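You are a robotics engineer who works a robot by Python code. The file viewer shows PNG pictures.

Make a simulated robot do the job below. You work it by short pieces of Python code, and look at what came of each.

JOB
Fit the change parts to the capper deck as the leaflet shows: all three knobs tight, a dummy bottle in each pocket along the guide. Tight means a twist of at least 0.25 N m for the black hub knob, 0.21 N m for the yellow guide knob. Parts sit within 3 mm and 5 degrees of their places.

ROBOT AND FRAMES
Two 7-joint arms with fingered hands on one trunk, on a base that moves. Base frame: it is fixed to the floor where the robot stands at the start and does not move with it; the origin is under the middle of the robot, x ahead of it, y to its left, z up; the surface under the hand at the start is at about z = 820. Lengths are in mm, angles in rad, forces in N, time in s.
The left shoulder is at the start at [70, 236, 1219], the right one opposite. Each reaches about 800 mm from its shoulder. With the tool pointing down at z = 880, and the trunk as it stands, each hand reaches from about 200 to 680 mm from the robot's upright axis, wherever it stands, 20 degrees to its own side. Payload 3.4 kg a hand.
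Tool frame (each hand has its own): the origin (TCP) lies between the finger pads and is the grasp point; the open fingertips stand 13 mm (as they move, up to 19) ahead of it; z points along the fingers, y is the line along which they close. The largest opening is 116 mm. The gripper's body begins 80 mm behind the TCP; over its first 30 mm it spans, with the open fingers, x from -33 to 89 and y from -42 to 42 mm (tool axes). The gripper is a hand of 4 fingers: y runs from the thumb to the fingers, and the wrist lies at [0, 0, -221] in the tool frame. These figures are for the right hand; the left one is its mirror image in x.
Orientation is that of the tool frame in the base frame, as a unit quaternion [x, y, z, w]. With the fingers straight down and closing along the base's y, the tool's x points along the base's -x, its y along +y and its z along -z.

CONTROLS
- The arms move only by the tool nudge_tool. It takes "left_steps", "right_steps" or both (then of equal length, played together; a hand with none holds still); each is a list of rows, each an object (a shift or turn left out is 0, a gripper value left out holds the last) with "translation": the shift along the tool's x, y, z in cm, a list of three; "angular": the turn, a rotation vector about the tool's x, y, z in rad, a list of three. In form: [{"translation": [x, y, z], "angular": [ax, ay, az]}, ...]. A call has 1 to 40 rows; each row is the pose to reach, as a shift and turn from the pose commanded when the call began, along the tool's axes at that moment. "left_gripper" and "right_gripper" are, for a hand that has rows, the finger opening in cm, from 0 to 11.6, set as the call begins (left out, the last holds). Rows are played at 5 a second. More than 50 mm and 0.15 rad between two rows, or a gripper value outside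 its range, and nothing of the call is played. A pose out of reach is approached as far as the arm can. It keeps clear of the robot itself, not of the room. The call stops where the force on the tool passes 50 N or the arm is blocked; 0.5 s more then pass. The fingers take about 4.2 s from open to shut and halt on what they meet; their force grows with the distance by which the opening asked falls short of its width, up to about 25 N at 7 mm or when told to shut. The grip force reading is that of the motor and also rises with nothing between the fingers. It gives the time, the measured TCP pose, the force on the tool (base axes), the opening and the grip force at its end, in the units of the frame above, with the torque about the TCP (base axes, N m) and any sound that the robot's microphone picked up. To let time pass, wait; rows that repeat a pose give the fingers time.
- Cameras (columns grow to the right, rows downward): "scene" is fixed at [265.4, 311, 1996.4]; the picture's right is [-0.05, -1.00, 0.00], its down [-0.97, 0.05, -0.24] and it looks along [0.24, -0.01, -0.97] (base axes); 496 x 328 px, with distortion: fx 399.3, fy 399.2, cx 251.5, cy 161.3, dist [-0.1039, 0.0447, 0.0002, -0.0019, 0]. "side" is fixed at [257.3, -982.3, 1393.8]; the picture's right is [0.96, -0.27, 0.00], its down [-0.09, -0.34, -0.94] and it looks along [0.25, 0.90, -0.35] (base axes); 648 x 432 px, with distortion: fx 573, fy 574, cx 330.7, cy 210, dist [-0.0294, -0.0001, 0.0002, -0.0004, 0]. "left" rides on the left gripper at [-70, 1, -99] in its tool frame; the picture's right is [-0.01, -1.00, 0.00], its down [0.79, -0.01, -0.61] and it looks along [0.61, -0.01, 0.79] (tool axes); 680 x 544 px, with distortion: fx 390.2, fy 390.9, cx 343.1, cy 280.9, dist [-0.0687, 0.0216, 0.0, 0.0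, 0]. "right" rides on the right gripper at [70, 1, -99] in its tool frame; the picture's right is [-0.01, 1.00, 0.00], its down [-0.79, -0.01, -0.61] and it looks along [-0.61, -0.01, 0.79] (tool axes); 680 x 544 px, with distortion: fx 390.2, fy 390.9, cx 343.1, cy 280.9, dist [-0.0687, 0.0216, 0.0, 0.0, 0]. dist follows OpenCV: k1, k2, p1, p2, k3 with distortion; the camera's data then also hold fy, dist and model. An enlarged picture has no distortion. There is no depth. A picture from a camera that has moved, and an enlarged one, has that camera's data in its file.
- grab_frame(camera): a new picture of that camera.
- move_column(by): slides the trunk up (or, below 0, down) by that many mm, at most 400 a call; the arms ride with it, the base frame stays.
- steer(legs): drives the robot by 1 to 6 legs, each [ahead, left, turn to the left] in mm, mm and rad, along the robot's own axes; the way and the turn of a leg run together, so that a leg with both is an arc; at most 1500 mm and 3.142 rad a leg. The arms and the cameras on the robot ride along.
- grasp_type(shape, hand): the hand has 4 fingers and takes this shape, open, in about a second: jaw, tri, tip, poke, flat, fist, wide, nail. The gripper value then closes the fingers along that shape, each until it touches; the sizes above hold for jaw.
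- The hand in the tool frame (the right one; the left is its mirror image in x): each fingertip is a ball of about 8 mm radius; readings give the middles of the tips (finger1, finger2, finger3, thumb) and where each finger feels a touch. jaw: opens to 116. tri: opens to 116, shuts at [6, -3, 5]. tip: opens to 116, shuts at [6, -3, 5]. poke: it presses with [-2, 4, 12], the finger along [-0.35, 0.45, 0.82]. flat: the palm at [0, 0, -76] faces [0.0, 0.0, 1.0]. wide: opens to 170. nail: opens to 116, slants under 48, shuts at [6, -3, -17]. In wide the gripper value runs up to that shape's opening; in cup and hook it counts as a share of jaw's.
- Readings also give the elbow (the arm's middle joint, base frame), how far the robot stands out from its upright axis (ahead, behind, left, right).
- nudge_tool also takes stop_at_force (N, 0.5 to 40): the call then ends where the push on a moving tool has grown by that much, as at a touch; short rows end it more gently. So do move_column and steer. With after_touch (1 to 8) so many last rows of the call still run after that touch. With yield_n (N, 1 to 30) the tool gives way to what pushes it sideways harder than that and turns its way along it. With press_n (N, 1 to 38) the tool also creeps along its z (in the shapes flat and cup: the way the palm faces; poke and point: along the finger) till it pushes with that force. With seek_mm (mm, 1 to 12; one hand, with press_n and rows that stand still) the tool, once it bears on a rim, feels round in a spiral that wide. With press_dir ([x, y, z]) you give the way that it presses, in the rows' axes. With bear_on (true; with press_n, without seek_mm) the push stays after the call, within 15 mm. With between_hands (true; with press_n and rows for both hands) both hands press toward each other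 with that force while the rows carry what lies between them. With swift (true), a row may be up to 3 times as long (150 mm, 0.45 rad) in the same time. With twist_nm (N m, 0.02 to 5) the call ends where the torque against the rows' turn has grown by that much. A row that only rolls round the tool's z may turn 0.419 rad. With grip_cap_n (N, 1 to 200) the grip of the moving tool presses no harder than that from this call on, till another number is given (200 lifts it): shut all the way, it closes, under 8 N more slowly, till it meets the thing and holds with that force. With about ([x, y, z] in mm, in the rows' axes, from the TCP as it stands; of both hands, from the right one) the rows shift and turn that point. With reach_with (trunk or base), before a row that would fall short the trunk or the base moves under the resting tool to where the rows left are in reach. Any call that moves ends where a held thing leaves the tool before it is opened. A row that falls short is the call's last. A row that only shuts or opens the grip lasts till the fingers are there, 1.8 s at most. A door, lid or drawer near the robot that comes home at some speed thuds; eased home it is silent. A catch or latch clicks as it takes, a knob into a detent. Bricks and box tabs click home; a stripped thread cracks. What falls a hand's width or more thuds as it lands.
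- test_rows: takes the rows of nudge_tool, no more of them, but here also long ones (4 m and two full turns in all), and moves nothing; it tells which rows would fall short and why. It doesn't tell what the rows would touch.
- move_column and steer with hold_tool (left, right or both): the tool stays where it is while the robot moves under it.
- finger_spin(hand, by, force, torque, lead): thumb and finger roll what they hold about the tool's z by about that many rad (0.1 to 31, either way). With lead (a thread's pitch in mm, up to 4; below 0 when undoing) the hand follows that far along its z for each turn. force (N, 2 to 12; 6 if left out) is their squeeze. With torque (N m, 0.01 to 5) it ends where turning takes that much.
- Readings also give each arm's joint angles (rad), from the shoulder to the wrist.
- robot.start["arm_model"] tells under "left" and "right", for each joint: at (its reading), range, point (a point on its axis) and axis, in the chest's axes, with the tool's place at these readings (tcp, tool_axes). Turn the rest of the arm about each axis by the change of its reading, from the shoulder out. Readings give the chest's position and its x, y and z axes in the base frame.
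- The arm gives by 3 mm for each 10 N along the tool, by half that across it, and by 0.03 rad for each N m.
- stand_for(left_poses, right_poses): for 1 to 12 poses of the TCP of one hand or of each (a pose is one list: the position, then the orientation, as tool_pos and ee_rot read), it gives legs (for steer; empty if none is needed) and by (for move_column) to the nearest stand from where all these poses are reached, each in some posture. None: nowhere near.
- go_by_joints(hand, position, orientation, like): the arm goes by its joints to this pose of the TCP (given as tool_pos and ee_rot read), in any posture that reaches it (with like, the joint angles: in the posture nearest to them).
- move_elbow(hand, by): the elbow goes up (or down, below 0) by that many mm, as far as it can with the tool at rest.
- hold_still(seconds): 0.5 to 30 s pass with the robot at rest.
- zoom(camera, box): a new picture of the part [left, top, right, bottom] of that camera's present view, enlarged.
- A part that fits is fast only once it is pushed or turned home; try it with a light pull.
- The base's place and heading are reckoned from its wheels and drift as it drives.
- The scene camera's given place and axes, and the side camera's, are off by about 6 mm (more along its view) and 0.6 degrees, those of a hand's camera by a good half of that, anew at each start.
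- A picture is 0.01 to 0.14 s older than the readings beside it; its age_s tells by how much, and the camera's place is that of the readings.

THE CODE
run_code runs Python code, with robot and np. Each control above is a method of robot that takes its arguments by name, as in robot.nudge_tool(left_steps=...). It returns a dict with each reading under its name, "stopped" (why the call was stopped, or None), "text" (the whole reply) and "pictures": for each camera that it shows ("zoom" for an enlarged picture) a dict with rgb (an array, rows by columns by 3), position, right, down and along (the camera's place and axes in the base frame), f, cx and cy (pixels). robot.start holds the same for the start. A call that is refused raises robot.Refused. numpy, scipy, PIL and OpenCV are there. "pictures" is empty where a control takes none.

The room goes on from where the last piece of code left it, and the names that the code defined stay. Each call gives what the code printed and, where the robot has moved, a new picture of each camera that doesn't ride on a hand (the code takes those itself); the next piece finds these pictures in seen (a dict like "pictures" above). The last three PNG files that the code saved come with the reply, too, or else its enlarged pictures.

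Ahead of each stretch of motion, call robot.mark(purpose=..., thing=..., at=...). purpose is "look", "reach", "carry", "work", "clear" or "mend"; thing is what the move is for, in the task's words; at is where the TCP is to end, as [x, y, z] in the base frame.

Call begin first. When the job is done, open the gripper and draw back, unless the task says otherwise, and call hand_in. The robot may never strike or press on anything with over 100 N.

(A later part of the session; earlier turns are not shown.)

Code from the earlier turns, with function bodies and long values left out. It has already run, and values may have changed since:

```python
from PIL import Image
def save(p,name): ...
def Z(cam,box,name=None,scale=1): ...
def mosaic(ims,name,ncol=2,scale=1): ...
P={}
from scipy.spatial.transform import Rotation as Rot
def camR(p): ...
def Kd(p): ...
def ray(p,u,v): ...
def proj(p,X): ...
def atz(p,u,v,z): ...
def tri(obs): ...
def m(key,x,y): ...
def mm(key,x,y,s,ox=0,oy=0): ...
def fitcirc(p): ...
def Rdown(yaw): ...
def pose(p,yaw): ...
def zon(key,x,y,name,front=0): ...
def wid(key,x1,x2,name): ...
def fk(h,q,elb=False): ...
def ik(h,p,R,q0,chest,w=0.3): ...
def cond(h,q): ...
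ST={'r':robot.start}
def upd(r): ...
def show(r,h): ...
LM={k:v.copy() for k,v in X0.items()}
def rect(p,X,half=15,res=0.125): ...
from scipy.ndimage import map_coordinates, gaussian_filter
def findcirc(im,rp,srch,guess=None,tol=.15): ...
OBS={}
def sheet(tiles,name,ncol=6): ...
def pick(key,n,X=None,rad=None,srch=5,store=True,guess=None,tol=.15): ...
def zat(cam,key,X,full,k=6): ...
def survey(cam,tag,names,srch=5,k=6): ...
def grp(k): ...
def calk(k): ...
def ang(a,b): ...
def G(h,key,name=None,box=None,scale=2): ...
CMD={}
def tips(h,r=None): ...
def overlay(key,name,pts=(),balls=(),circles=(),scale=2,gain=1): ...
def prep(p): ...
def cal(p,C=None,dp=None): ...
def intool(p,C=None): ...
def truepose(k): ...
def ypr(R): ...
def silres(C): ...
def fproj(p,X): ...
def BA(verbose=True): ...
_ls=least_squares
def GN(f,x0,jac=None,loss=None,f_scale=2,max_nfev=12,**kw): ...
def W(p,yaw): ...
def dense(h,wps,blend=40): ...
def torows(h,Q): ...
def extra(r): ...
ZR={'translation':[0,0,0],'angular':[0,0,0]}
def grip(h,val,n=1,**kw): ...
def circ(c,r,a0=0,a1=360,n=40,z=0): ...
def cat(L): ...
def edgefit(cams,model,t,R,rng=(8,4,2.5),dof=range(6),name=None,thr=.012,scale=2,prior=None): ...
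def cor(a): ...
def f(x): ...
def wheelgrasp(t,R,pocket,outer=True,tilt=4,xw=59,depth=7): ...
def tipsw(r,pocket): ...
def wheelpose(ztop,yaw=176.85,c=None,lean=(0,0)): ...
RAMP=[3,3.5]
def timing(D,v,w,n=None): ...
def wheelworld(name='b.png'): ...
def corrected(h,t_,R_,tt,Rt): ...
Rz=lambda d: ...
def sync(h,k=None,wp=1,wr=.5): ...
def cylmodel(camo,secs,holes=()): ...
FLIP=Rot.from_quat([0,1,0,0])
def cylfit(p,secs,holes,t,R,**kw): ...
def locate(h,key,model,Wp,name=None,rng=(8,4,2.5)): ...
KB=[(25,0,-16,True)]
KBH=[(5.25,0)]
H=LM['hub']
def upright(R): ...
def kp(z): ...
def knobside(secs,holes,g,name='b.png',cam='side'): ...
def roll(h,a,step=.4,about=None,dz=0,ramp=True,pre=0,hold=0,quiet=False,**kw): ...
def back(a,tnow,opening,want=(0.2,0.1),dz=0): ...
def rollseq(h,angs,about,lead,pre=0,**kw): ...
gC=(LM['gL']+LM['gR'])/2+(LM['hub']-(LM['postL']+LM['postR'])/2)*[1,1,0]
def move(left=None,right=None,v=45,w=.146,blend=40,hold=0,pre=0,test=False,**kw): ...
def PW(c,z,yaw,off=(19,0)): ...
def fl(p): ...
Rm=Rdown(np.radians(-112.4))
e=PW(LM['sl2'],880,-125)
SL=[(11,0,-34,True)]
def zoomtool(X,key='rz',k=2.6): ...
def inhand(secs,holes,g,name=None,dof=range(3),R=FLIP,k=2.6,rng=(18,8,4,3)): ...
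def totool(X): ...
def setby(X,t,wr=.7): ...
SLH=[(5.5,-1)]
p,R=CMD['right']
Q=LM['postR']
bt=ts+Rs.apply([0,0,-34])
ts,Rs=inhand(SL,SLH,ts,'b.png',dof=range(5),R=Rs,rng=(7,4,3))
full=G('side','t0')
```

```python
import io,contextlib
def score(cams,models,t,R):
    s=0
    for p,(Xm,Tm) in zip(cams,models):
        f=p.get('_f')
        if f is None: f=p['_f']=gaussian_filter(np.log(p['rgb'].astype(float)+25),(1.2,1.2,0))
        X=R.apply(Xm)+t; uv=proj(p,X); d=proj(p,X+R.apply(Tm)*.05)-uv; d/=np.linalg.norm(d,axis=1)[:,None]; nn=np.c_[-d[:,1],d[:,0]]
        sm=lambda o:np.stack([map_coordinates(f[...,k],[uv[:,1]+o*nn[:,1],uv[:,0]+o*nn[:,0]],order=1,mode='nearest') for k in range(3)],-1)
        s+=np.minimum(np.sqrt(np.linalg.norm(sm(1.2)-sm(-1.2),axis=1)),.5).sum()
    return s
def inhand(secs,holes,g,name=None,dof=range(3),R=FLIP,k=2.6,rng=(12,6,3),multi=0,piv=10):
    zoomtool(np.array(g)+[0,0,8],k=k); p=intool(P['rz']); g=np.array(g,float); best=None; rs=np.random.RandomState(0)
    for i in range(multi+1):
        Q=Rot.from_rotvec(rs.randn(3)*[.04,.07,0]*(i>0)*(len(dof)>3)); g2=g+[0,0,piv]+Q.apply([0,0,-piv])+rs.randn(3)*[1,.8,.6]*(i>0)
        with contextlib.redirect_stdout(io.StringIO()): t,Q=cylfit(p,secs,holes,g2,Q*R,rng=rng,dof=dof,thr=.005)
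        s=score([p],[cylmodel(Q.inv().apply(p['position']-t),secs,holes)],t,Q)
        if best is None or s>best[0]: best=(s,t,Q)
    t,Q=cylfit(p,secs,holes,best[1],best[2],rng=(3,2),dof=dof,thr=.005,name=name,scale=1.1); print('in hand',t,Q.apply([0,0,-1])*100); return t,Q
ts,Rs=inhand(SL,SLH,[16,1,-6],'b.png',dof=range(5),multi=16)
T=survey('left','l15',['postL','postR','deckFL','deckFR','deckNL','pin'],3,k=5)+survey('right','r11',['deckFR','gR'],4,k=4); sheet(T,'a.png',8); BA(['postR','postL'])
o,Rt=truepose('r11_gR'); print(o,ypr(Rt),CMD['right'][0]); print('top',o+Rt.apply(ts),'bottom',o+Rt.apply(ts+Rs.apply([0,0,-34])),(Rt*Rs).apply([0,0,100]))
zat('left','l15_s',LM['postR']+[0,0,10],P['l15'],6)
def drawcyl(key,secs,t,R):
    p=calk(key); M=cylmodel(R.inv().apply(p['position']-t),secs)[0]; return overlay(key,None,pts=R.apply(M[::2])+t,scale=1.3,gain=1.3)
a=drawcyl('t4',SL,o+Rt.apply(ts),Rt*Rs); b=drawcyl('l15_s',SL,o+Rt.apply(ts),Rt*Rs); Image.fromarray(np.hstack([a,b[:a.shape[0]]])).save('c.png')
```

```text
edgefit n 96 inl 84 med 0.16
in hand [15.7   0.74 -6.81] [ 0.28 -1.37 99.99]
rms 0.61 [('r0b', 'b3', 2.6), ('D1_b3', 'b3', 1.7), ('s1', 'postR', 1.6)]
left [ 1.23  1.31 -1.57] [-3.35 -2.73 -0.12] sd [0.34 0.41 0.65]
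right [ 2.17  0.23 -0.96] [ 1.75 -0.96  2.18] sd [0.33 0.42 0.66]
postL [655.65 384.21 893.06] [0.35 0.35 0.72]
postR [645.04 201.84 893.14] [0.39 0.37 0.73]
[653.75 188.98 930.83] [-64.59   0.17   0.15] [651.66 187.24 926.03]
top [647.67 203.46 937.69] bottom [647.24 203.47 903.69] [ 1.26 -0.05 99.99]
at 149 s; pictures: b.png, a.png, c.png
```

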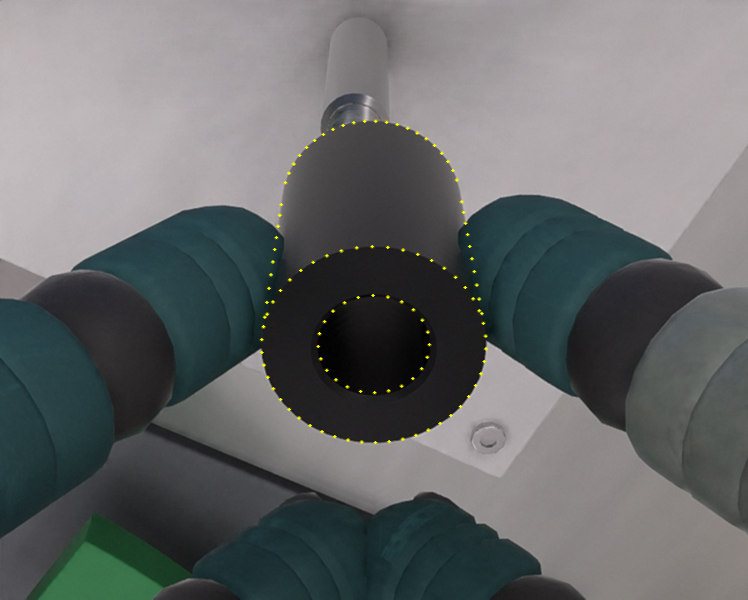

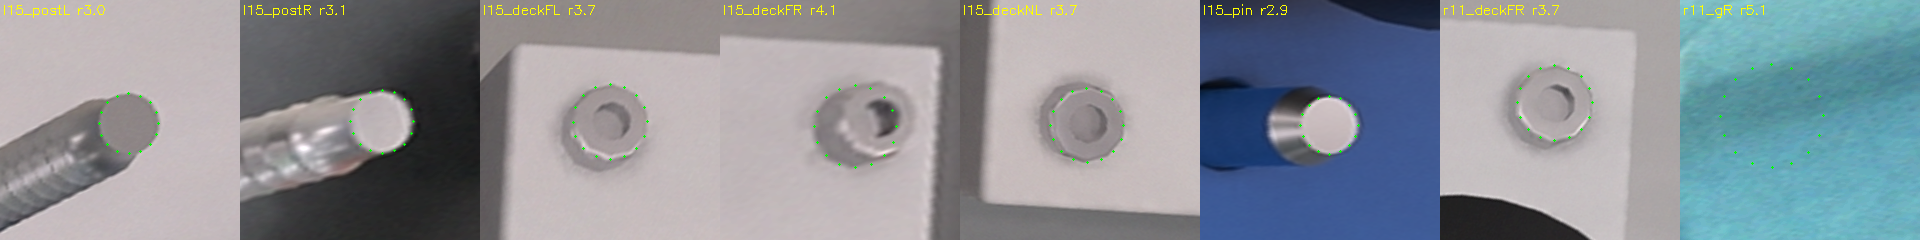

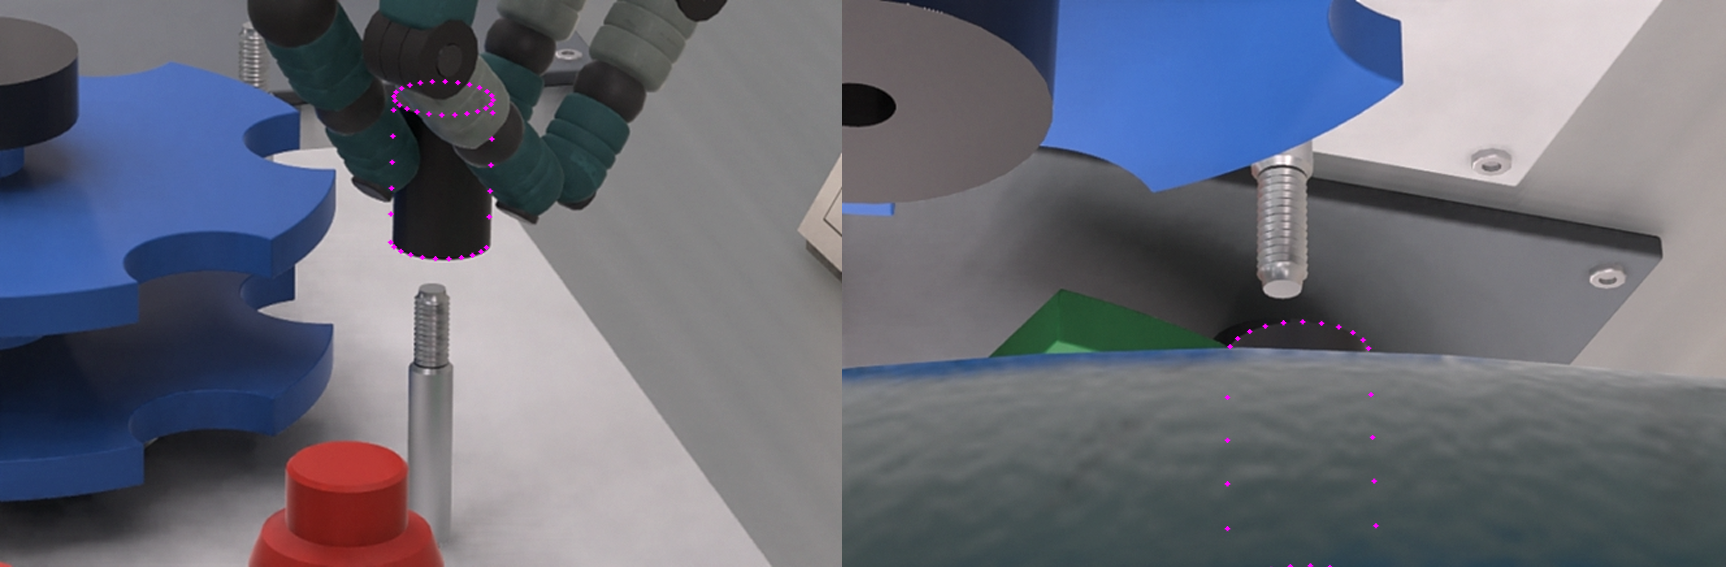

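```python
OBS.pop(('r11_gR','gR')); OBS.pop(('l15_deckFR','deckFR')); BA(False); o,Rt=truepose('r11_gR'); print('bottom',o+Rt.apply(ts+Rs.apply([0,0,-34])))
CMD['right']=(o+[.15,0,0],Rt); Rk=upright(Rt*Rs)*Rt; bt=ts+Rs.apply([0,0,-34]); Q=LM['postR']
def kp(z): return (np.r_[Q[:2],z]-Rk.apply(bt),Rk)
r=move(right=[kp(897),kp(832)],v=5,blend=1.5,stop_at_force=4)
full=G('side','t0'); zat('side','t4',Q-[0,0,20],full,6); overlay('t4','c.png',scale=1.3,gain=1.3);
ts,Rs=inhand(SL,SLH,ts,'b.png',dof=range(5),R=Rs,multi=6)
```

```text
rms 0.59 [('r0b', 'b3', 2.6), ('D1_b3', 'b3', 1.7), ('s1', 'postR', 1.4)]
bottom [647.31 203.4  903.55]
t 152.9 right pos [650.2 186.1 860.2] ypr [-64.68  -0.18   0.79] F [0.7, 0.7, 1.8] T [0.02, 0.07, -0.05] open 14.1 gf 10.0 stopped stopped in row 17 (right hand): the force on the tool changed by as much as was asked; the commanded pose now lies on the row's line, as far along as the tool got
   right_touch: [[16.4, 11.7, 4.4], -, -, [16.9, -10.0, 4.5]]
   right joints allow a turn about the tool's z of: [3.142, -3.665]
   stopped in row 17 (right hand): the force on the tool changed by as much as was asked; the commanded pose now lies on the row's line, as far along as the tool got
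edgefit n 96 inl 74 med 0.2
in hand [15.68  1.13 -7.21] [ 0.16 -1.39 99.99]
at 153 s; pictures: scene, side, c.png, b.png
```

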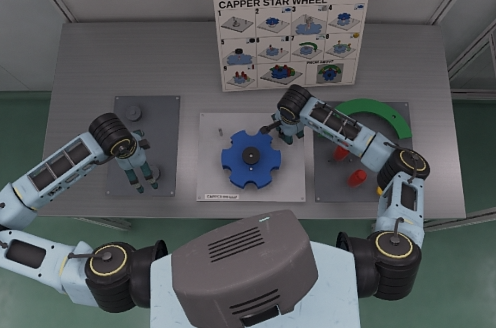

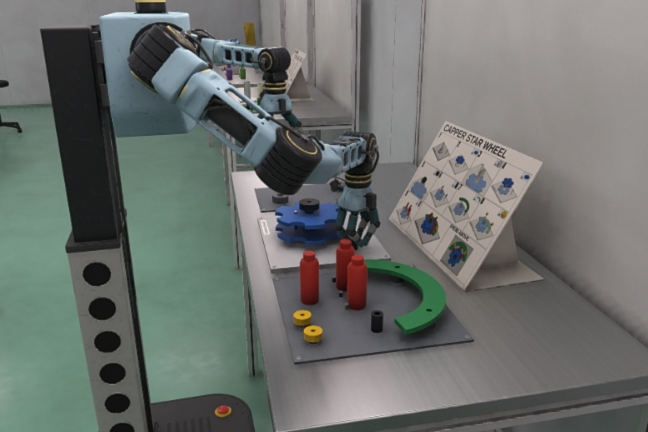

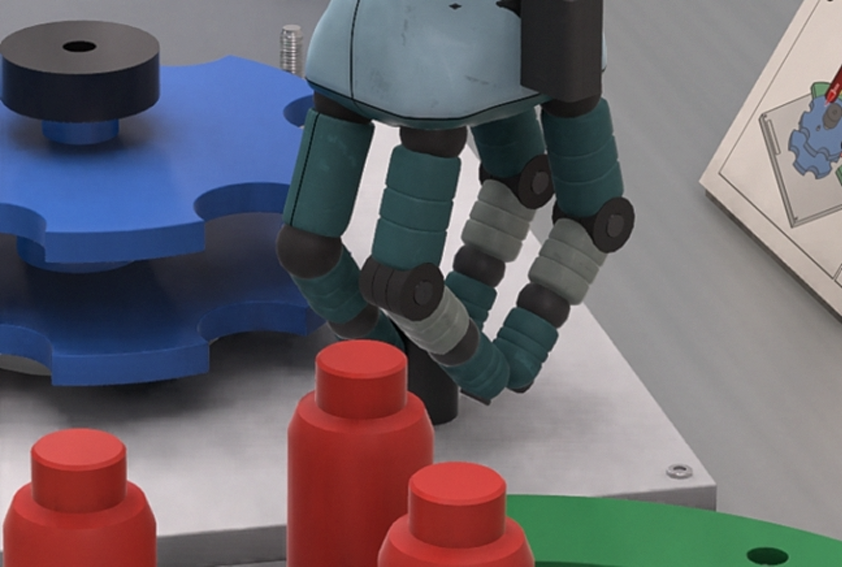

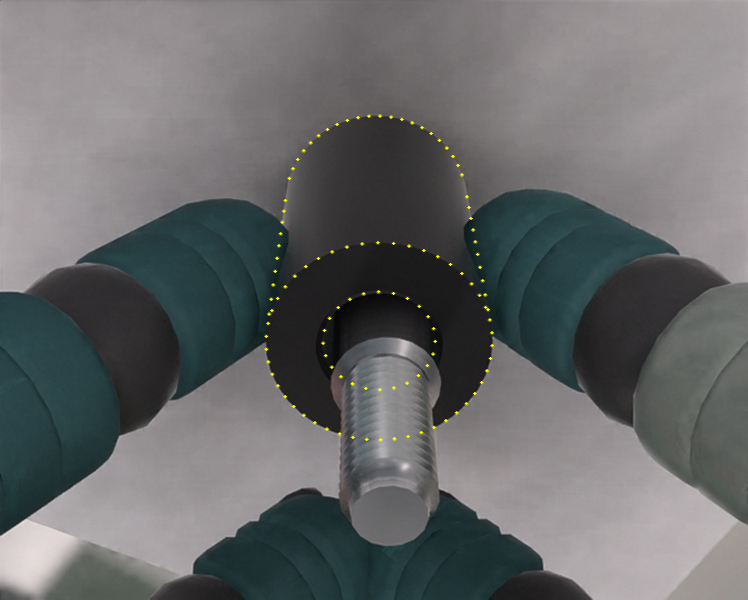

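```python
setby([*LM['postR'][:2],866.8],ts,.5); p,R=CMD['right']; S1=np.r_[LM['sl1'][:2],860.1]
robot.mark(purpose='reach',thing='guide sleeve',at=fl(PW(S1,852.5,-160)[0]))
r=move(right=[(np.r_[p[:2],975],R),PW(S1,965,-160),PW(S1,880,-160)],pre=1,right_gripper=3.4,blend=25)
ts,_=inhand(SL,SLH,totool(S1),None,multi=6)
def correct(t,want,gain=.8):
    p,R=CMD['right']; d=R.apply(np.array(t)-want); return d
p,R=CMD['right']; exp=R.inv().apply(S1-p); err=R.apply(ts-exp); print('err',err)
CMD['right']=(p-.8*err,Rot.concatenate([R,Rot.from_quat(r['right_ee_rot'])]).mean())
r=move(right=[PW(S1,873,-160),PW(S1,852.5,-160)],v=12,blend=4)
ts,_=inhand(SL,SLH,[19,0,-7.5],'b.png',multi=6)
```

```text
t 158.8 right pos [ 564.2 -146.2  881.6] ypr [-160.08   -0.02    0.11] F [0.6, 0.2, -0.8] T [0.03, -0.04, 0.0] open 33.0 gf 0.0 stopped None
   right joints allow a turn about the tool's z of: [1.396, -4.538]
edgefit n 106 inl 90 med 0.24
in hand [20.53 -1.67 21.5 ] [  0.   0. 100.]
err [ 0.86  2.09 -1.6 ]
t 160.2 right pos [ 564.4 -142.9  850.8] ypr [-160.08   -0.02    0.11] F [-0.2, 0.3, 0.2] T [-0.01, 0.01, 0.0] open 33.0 gf 0.2 stopped None
   right joints allow a turn about the tool's z of: [1.396, -4.538]
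edgefit n 108 inl 84 med 0.27
in hand [19.13  0.55 -7.83] [  0.   0. 100.]
at 160 s; pictures: scene, side, b.png
```

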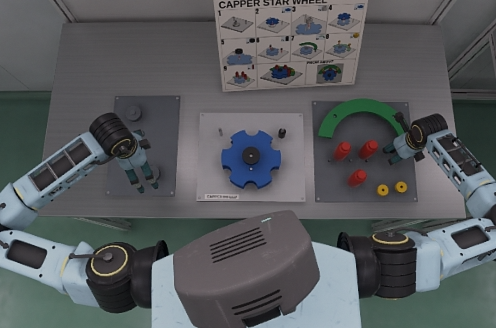

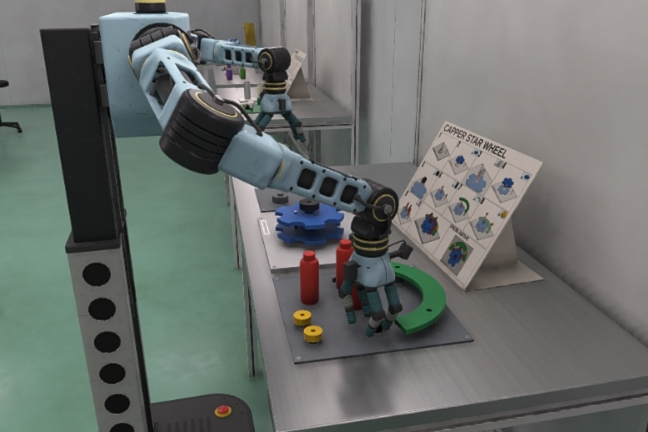

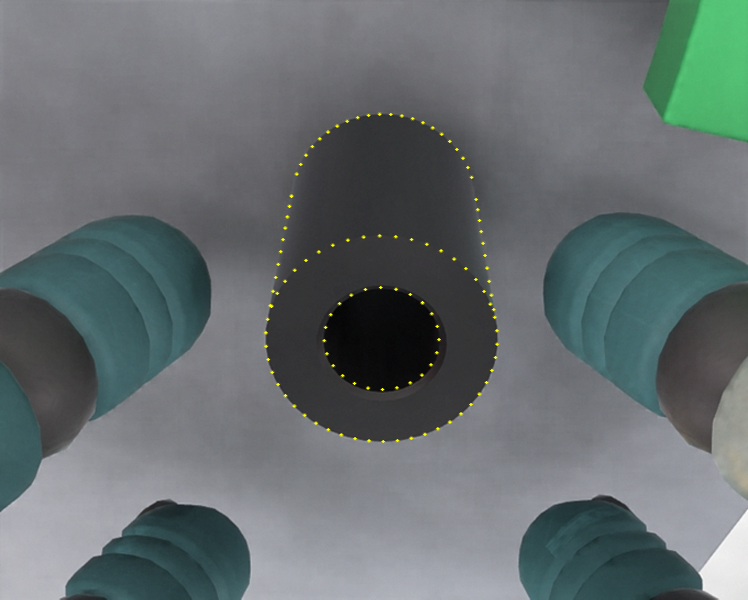

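```python
r=grip('right',1.0,n=2,grip_cap_n=10)
ts,Rs=inhand(SL,SLH,ts,None,dof=range(5),multi=12)
p,R=CMD['right']; Q=LM['postL']; bt=ts+Rs.apply([0,0,-34])
robot.mark(purpose='carry',thing='guide sleeve',at=fl(PW(Q,860,12,bt)[0]))
wp=[W([p[0],p[1],935],-160),W([p[0],p[1],985],-150),PW(Q,972,12,bt),PW(Q,893+6+bt[2],12,bt)]
move(right=wp+[PW(Q,858,12,bt)],test=True)
r=move(right=wp,v=38,blend=25)
ts,Rs=inhand(SL,SLH,ts,'b.png',dof=range(5),R=Rs,multi=12)
T=survey('right','r12',['deckFL'],4,k=4); BA(False); overlay('r12','a.png',scale=1,circles=[(LM['deckFL'],4)])
o,Rt=truepose('r12'); print(o,ypr(Rt),CMD['right'][0]); print('bottom',o+Rt.apply(ts+Rs.apply([0,0,-34])),(Rt*Rs).apply([0,0,100]),Q)
def twoviews(X,secs,t,R,name='c.png'):
    zat('side','t4',X,P['t0'],8); zat('left','l15_s',X,P['l15'],5)
    a=drawcyl('t4',secs,t,R); b=drawcyl('l15_s',secs,t,R); Image.fromarray(np.hstack([a,b[:a.shape[0]]])).save(name)
twoviews(Q+[0,0,8],SL,o+Rt.apply(ts),Rt*Rs)
```

```text
t 161.6 right pos [ 564.5 -142.8  850.8] ypr [-160.08   -0.02    0.11] F [0.1, 1.0, -0.5] T [0.01, 0.02, -0.03] open 16.1 gf 10.1 stopped None
[[18.7, 16.5, 3.7], [-18.9, 6.4, 1.2], [-19.9, -5.5, 0.9], [17.1, -15.9, 3.9]]
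   left_mean force: [0.03, -0.15, 0.06]
   right_mean force: [0.26, -0.02, 0.26]
   right_touch: [[19.1, 11.6, 3.1], -, -, [18.4, -10.3, 4.3]]
   right joints allow a turn about the tool's z of: [1.396, -4.538]
edgefit n 102 inl 75 med 0.2
in hand [18.92  0.85 -8.26] [-0.53 -1.51 99.99]
27 every row is in reach
right fingertips at the last pose, as now bent (base frame): [[652.0, 401.0, 852.0], [691.0, 398.0, 855.0], [694.0, 387.0, 855.0], [660.0, 369.0, 852.0]]
t 168.3 right pos [675.4 388.  923.9] ypr [11.82  0.11  0.01] F [0.2, 0.5, 0.5] T [0.02, -0.01, 0.02] open 15.2 gf 10.4 stopped None
   right_touch: [[18.9, 10.6, 4.3], -, -, [18.2, -9.1, 4.5]]
   right joints allow a turn about the tool's z of: [3.84, -2.269]
edgefit n 102 inl 88 med 0.15
in hand [18.8   0.73 -7.91] [ -0.22  -0.37 100.  ]
rms 0.59 [('r0b', 'b3', 2.7), ('D1_b3', 'b3', 1.7), ('s1', 'postR', 1.4)]
[675.06 387.66 923.09] [11.78  0.13  0.01] [674.01 387.81 924.73]
bottom [656.54 384.42 897.04] [ -0.07   0.33 100.  ] [655.61 384.24 892.98]
at 168 s; pictures: scene, side, b.png, a.png, c.png
```

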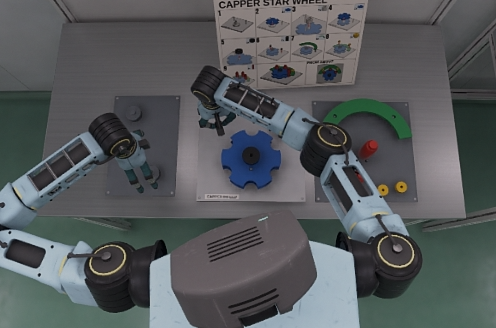

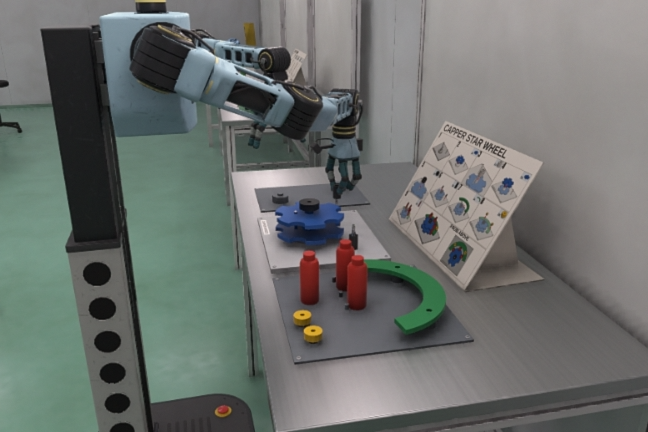

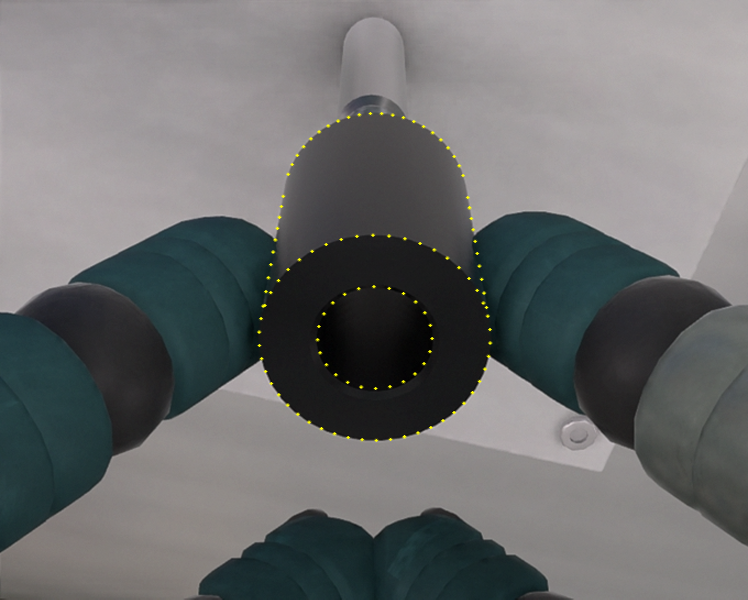

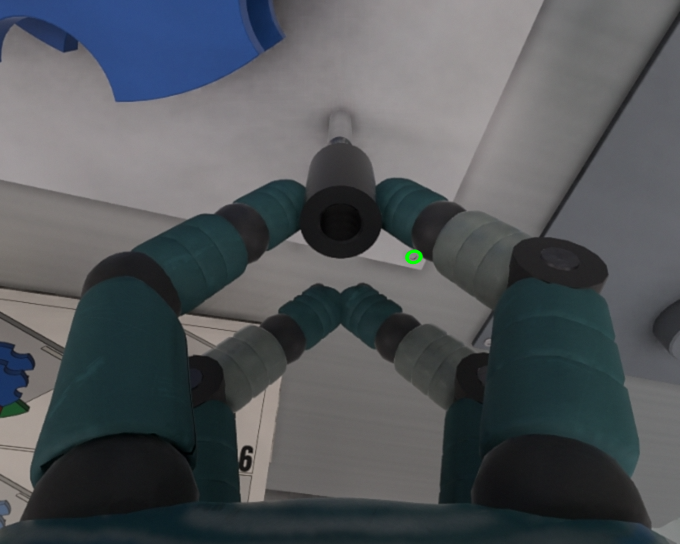

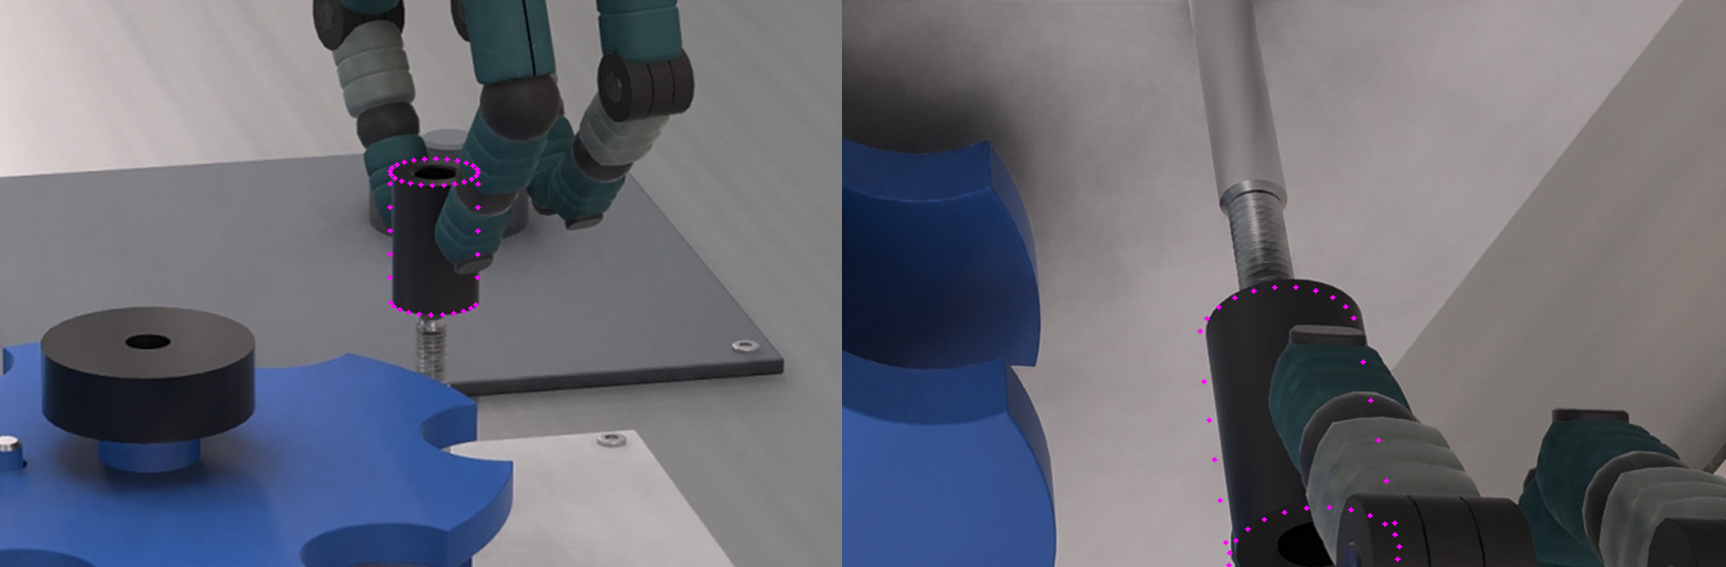

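```python
def worldfit(keys,secs,holes,t,R,rng=(8,4,2.5),sig=.8):
    t0=np.array(t,float); t=t0.copy(); cams=[calk(k) for k in keys]
    for rg in rng:
        M=[]
        for p in cams:
            Xm,Tm=cylmodel(R.inv().apply(p['position']-t),secs,holes); f=gaussian_filter(np.sqrt(p['rgb'].astype(float)+5),(.8,.8,0))
            X=R.apply(Xm)+t; uv=proj(p,X); d=proj(p,X+R.apply(Tm)*.05)-uv; d/=np.linalg.norm(d,axis=1)[:,None]; nn=np.c_[-d[:,1],d[:,0]]
            s=np.arange(-rg,rg+.01,.1); H_,W_=f.shape[:2]; ok=(uv[:,0]>rg+2)&(uv[:,0]<W_-rg-3)&(uv[:,1]>rg+2)&(uv[:,1]<H_-rg-3)
            samp=lambda off:np.stack([map_coordinates(f[...,k],[uv[:,1:]+nn[:,1:]*(s+off),uv[:,:1]+nn[:,:1]*(s+off)],order=1,mode='nearest') for k in range(3)],-1)
            g=np.linalg.norm(samp(.7)-samp(-.7),axis=-1); i=g.argmax(1); ok&=(g.max(1)>.3)&(i>0)&(i<len(s)-1)
            M.append((R.apply(Xm)[ok],(uv+nn*s[i][:,None])[ok],nn[ok]))
        so=_ls(lambda x:np.concatenate([((proj(p,X+x+t0)-q)*nn).sum(1) for p,(X,q,nn) in zip(cams,M) if len(X)]+[x/sig*.5]),t-t0+1e-3,loss='cauchy',f_scale=max(.6,rg/4),x_scale=1.); t=t0+so.x
    return t
def resurvey_left(names):
    for k in [k for k in OBS if k[0].startswith('l15')]:
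        if k[1] not in names: OBS.pop(k)
    return survey('left','l15',names,2,k=5)
tt=worldfit(['t4','l15_s'],SL,SLH,o+Rt.apply(ts),Rt*Rs); d=tt-(o+Rt.apply(ts)); print(d); twoviews(Q+[0,0,8],SL,tt,Rt*Rs)
assert np.linalg.norm(d)<2
CMD['right']=(o+.7*d,Rt); Rk=upright(Rt*Rs)*Rt; bt=ts+Rs.apply([0,0,-34]); Q=LM['postL']
r=move(right=[kp(895),kp(832)],v=5,blend=.8,stop_at_force=4)
ts,Rs=inhand(SL,SLH,ts,'b.png',dof=range(5),R=Rs,multi=6)
```

```text
[ 0.66  1.22 -0.54]
t 172.2 right pos [672.9 388.1 859.5] ypr [11.93  0.23  0.02] F [-0.2, -0.8, 1.2] T [0.0, -0.01, 0.02] open 15.1 gf 10.0 stopped None
   right_touch: [[18.3, 9.9, 4.5], -, -, [18.9, -9.4, 4.3]]
   right joints allow a turn about the tool's z of: [3.84, -2.094]
edgefit n 102 inl 77 med 0.29
in hand [19.26  0.43 -8.19] [ -0.38  -0.29 100.  ]
at 172 s; pictures: scene, side, c.png, b.png
```

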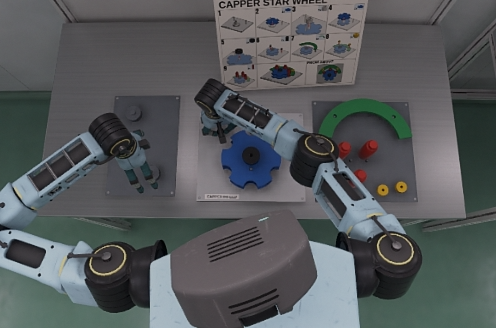

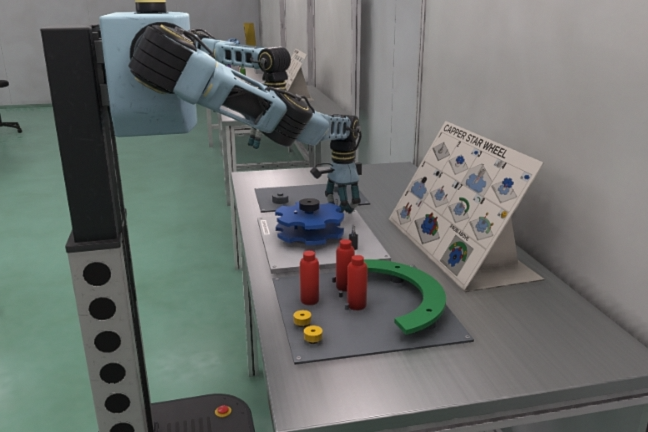

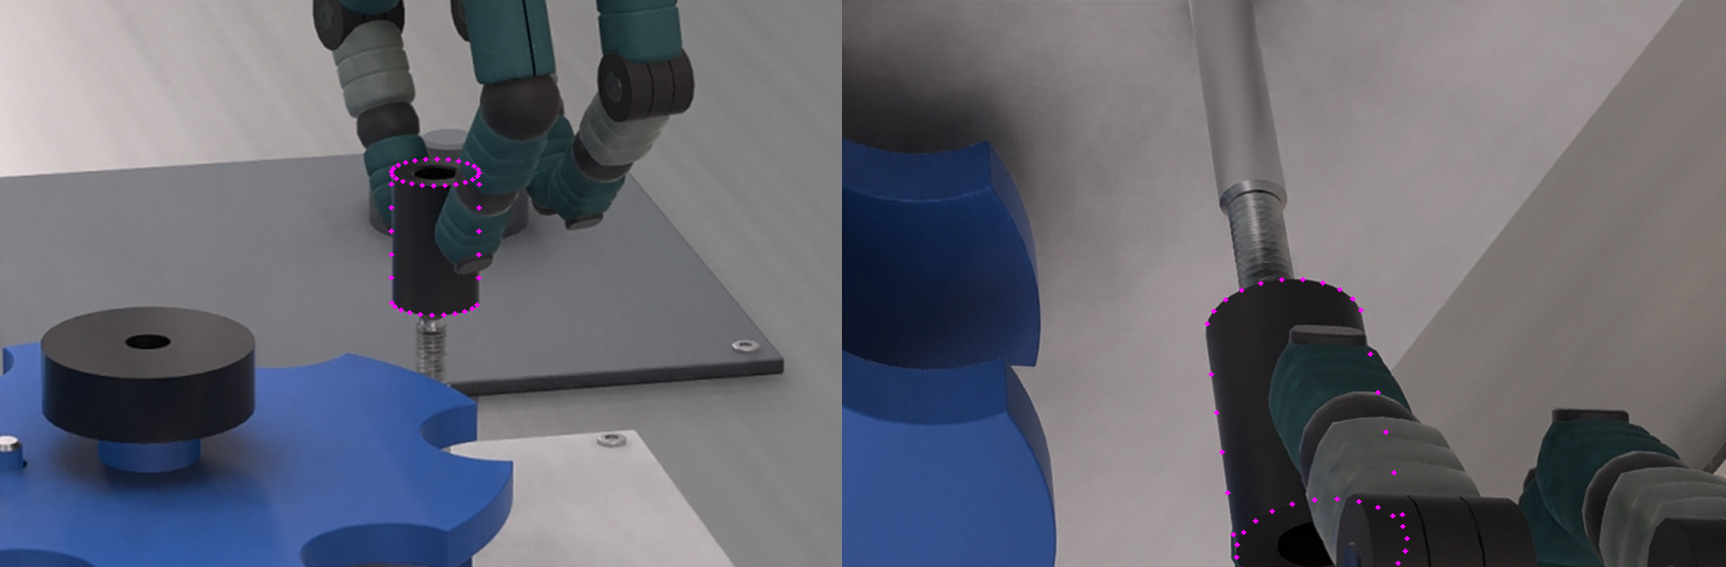

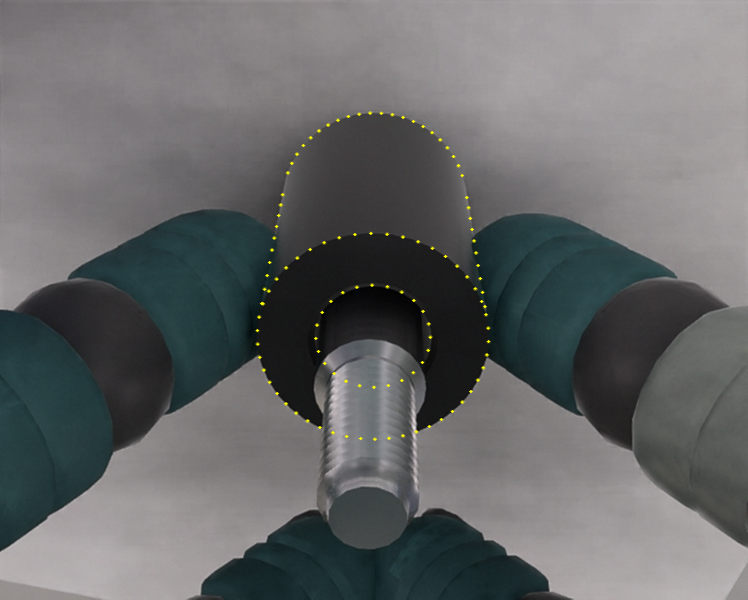

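```python
GUIDE=cat([circ((0,0),105.1,-77,77,70),circ((0,0),146.7,-78,78,80),circ((88.05,91.4),5.5,n=20),circ((88.05,-91.4),5.5,n=20)]+[(np.linspace([21.5,s*107,0],[25,s*140,0],8),np.tile([.1,s*1.,0],(8,1))) for s in(-1,1)])
G('scene','t5',box=[305,85,420,161]); G('side','t4',box=[345,250,480,340])
GW=edgefit([calk('t4'),calk('t5')],GUIDE,gC,Rz(-3.3),rng=(4,3,2),dof=[0,1,2,5]); print(GW[0],GW[1].as_euler('ZYX',degrees=True))
setby([*LM['postL'][:2],866.8],ts,.6); p,R=CMD['right']; gp=GW[0]+GW[1].apply([124.3,0,-2])
robot.mark(purpose='reach',thing='green guide',at=fl(gp))
r=move(right=[(np.r_[p[:2],950],R),W([gp[0],gp[1],945],-93.3),W([gp[0],gp[1],885],-93.3)],pre=1,right_gripper=3.6,blend=25)
G('right','r13'); o,Rt=locate('right','r13',GUIDE,GW,'a.png',rng=(12,6,3,2))
```

```text
edgefit n 385 inl 366 med 0.2
[597.44 -49.78 855.74] [-3.31  0.    0.  ]
t 178.0 right pos [718.6 -57.3 884.8] ypr [-93.49   0.09   0.24] F [0.4, 0.3, 0.3] T [-0.03, -0.04, -0.01] open 36.5 gf 0.1 stopped None
   right joints allow a turn about the tool's z of: [2.793, -3.316]
edgefit n 102 inl 95 med 0.12
tool by vision [719.63 -58.24 883.94] [-93.52  -0.13   0.33] cmd [721.53 -56.95 885.  ] [-93.3   0.    0. ]
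at 178 s; pictures: scene, side, a.png
```

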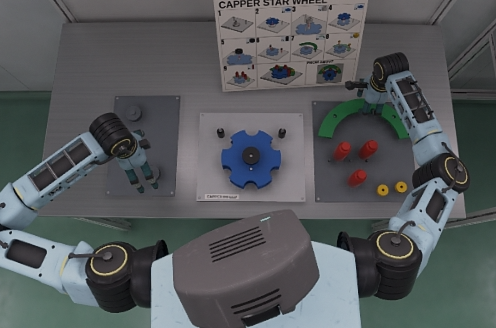

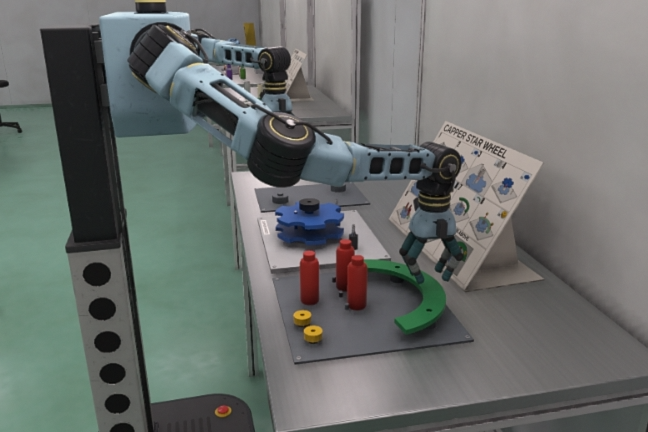

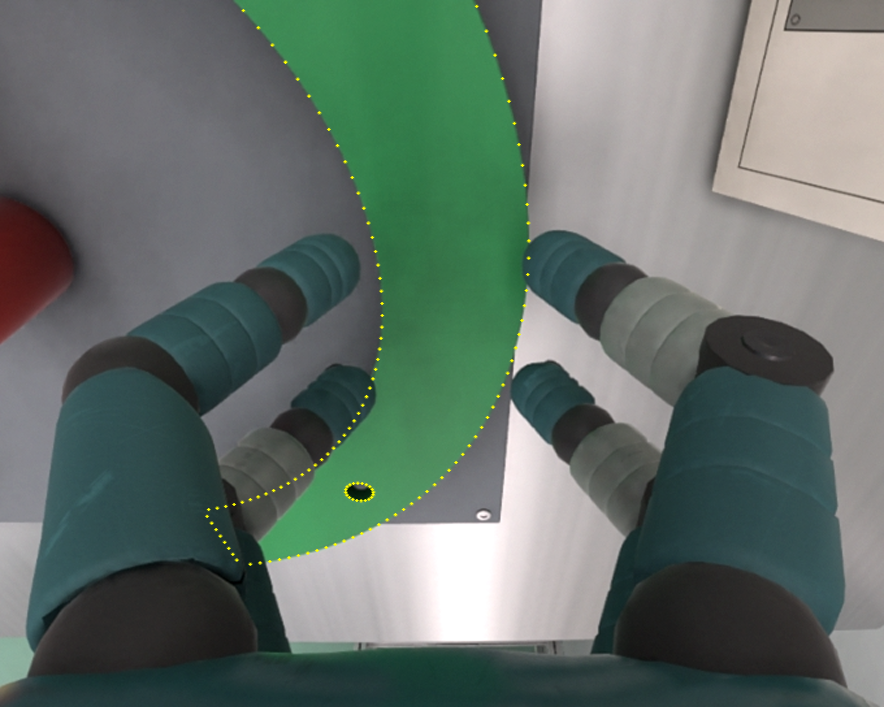

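```python
p,R=CMD['right']; CMD['right']=(p+.8*(o-p),Rot.concatenate([R,Rt,Rot.from_quat(r['right_ee_rot'])]).mean())
r=move(right=[W([gp[0],gp[1],875],-93.3),W(gp,-93.3)],v=7,blend=3,right_gripper=5.6)
r=grip('right',3.0,n=2,grip_cap_n=20)
Rg=Rdown(np.radians(-93.3))
G('right','r14'); tg,Rgd=edgefit([intool(P['r14'])],GUIDE,Rg.inv().apply(GW[0]-gp),Rg.inv()*GW[1]); print(tg,(Rg*Rgd).as_euler('ZYX',degrees=True))
robot.mark(purpose='carry',thing='green guide',at=[686,291,875])
r=move(right=[W(gp+[0,0,14],-93.3)],v=5)
G('right','r14'); tg,Rgd=edgefit([intool(P['r14'])],GUIDE,tg,Rgd,name='a.png',scale=1.2); print(tg,(Rg*Rgd).as_euler('ZYX',degrees=True))
```

```text
t 179.7 right pos [721.4 -56.2 854.1] ypr [-92.92   0.16  -0.  ] F [0.9, 0.5, 0.0] T [-0.01, 0.01, -0.01] open 55.5 gf 0.1 stopped None
   right joints allow a turn about the tool's z of: [2.793, -3.316]
t 180.6 right pos [721.7 -56.1 853.6] ypr [-92.84   0.16  -0.  ] F [-0.4, 0.7, -0.1] T [0.01, -0.03, 0.04] open 39.2 gf 20.4 stopped None
[[19.6, 25.8, 4.0], [-18.6, 26.1, 4.8], [-18.9, -26.3, 3.7], [18.5, -26.2, 5.0]]
   left_mean force: [-0.2, -0.05, -0.12]
   right_mean force: [-0.44, 0.17, -0.05]
   right_touch: [[18.6, 21.6, 3.2], [-17.7, 20.7, 3.9], [-20.3, -21.1, 3.8], [19.0, -21.3, 3.3]]
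   right joints allow a turn about the tool's z of: [2.793, -3.316]
edgefit n 117 inl 103 med 0.18
[   0.74 -124.3    -3.16] [-3.97 -0.16  0.1 ]
t 182.3 right pos [722.4 -55.2 868. ] ypr [-92.92   0.08   0.08] F [-0.3, -0.9, -1.6] T [0.0, -0.07, 0.01] open 39.2 gf 20.0 stopped None
   right_touch: [[18.5, 20.7, 3.7], [-17.8, 21.1, 3.6], [-18.4, -21.2, 4.1], [19.3, -20.6, 2.0]]
   right joints allow a turn about the tool's z of: [2.793, -3.316]
edgefit n 119 inl 106 med 0.2
[   0.61 -124.29   -3.12] [-3.98 -0.15  0.26]
at 182 s; pictures: scene, side, a.png
```

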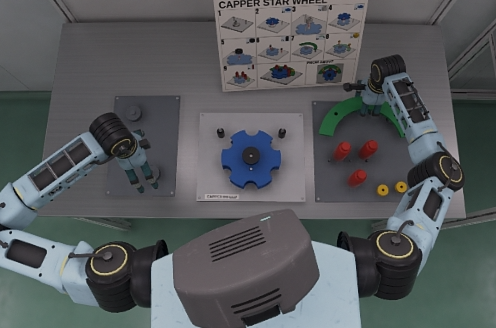

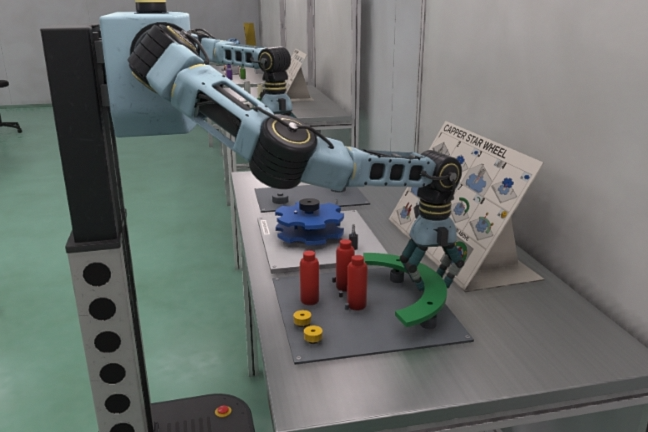

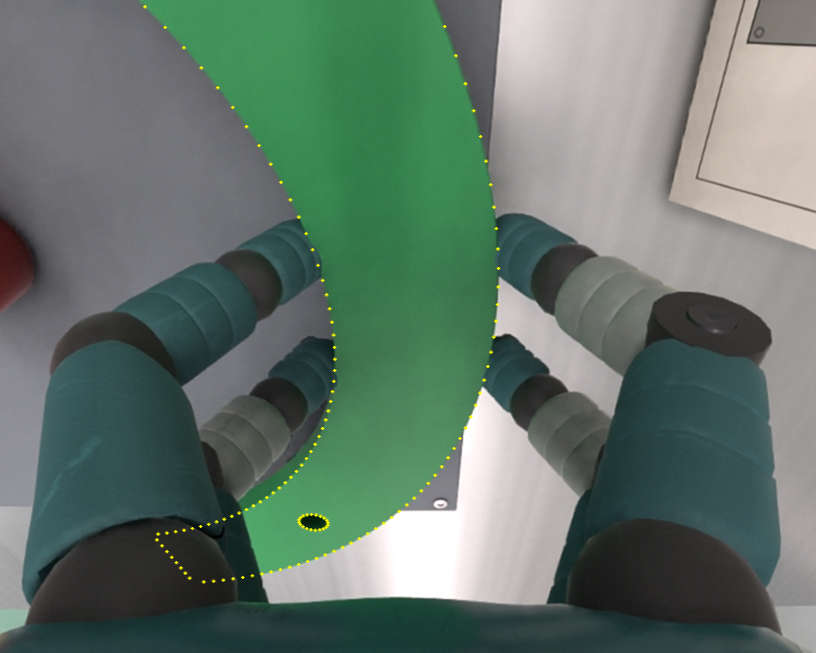

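```python
pm=(LM['postL']+LM['postR'])/2; gyaw=ang('postR','postL')-90; GD=pm-Rz(gyaw).apply([88.05,0,0]); print(GD,gyaw)
def gpose(ztop):
    R=Rz(gyaw)*Rgd.inv(); return (np.r_[GD[:2],ztop]-R.apply(tg),R)
sync('right',wp=.5,wr=.8); p,R=CMD['right']; RAMP[:]=[4,4]
r=move(right=[(np.r_[p[:2],968],R),gpose(962),gpose(909)],v=30,blend=22); RAMP[:]=[3,3.5]
G('right','r14'); tg,Rgd=edgefit([intool(P['r14'])],GUIDE,tg,Rgd,name='a.png',scale=1.2); print(tg,(Rg*Rgd).as_euler('ZYX',degrees=True))
def guideworld(name='b.png'):
    G('side','t4',box=[285,175,393,247]); G('scene','t5',box=[192,96,312,175]); zat('left','l15_s',[630,340,895],P['l15'],2)
    p,R=CMD['right']; t_,R_=edgefit([calk('t4'),calk('t5'),calk('l15_s')],GUIDE,p+R.apply(tg),R*Rgd,rng=(8,5,3,2),name=name,scale=1)
    print('world',t_,R_.as_euler('ZYX',degrees=True),'holes',t_+R_.apply([88.05,91.4,-10])-LM['postL'],t_+R_.apply([88.05,-91.4,-10])-LM['postR']); return t_,R_
t_,R_=guideworld(); overlay('t4','c.png',scale=2,gain=1.3);
```

```text
[562.44 298.2  893.05] -3.325814590676501
t 187.6 right pos [686.5 291.7 906.3] ypr [-93.    -0.25  -0.24] F [0.3, -0.4, -1.8] T [-0.02, -0.06, 0.0] open 38.7 gf 20.0 stopped None
   right_touch: [[17.7, 21.0, 4.5], [-17.7, 20.9, 4.0], [-20.1, -21.3, 3.9], [20.5, -21.0, 4.2]]
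   right joints allow a turn about the tool's z of: [2.443, -4.014]
edgefit n 121 inl 105 med 0.22
[   1.25 -124.33   -3.33] [-3.99 -0.05  0.13]
edgefit n 496 inl 371 med 0.34
world [562.46 298.82 908.24] [-3.59 -0.27 -0.16] holes [0.46 0.23 5.38] [-0.38  0.16  5.83]
at 188 s; pictures: scene, side, a.png, b.png, c.png
```

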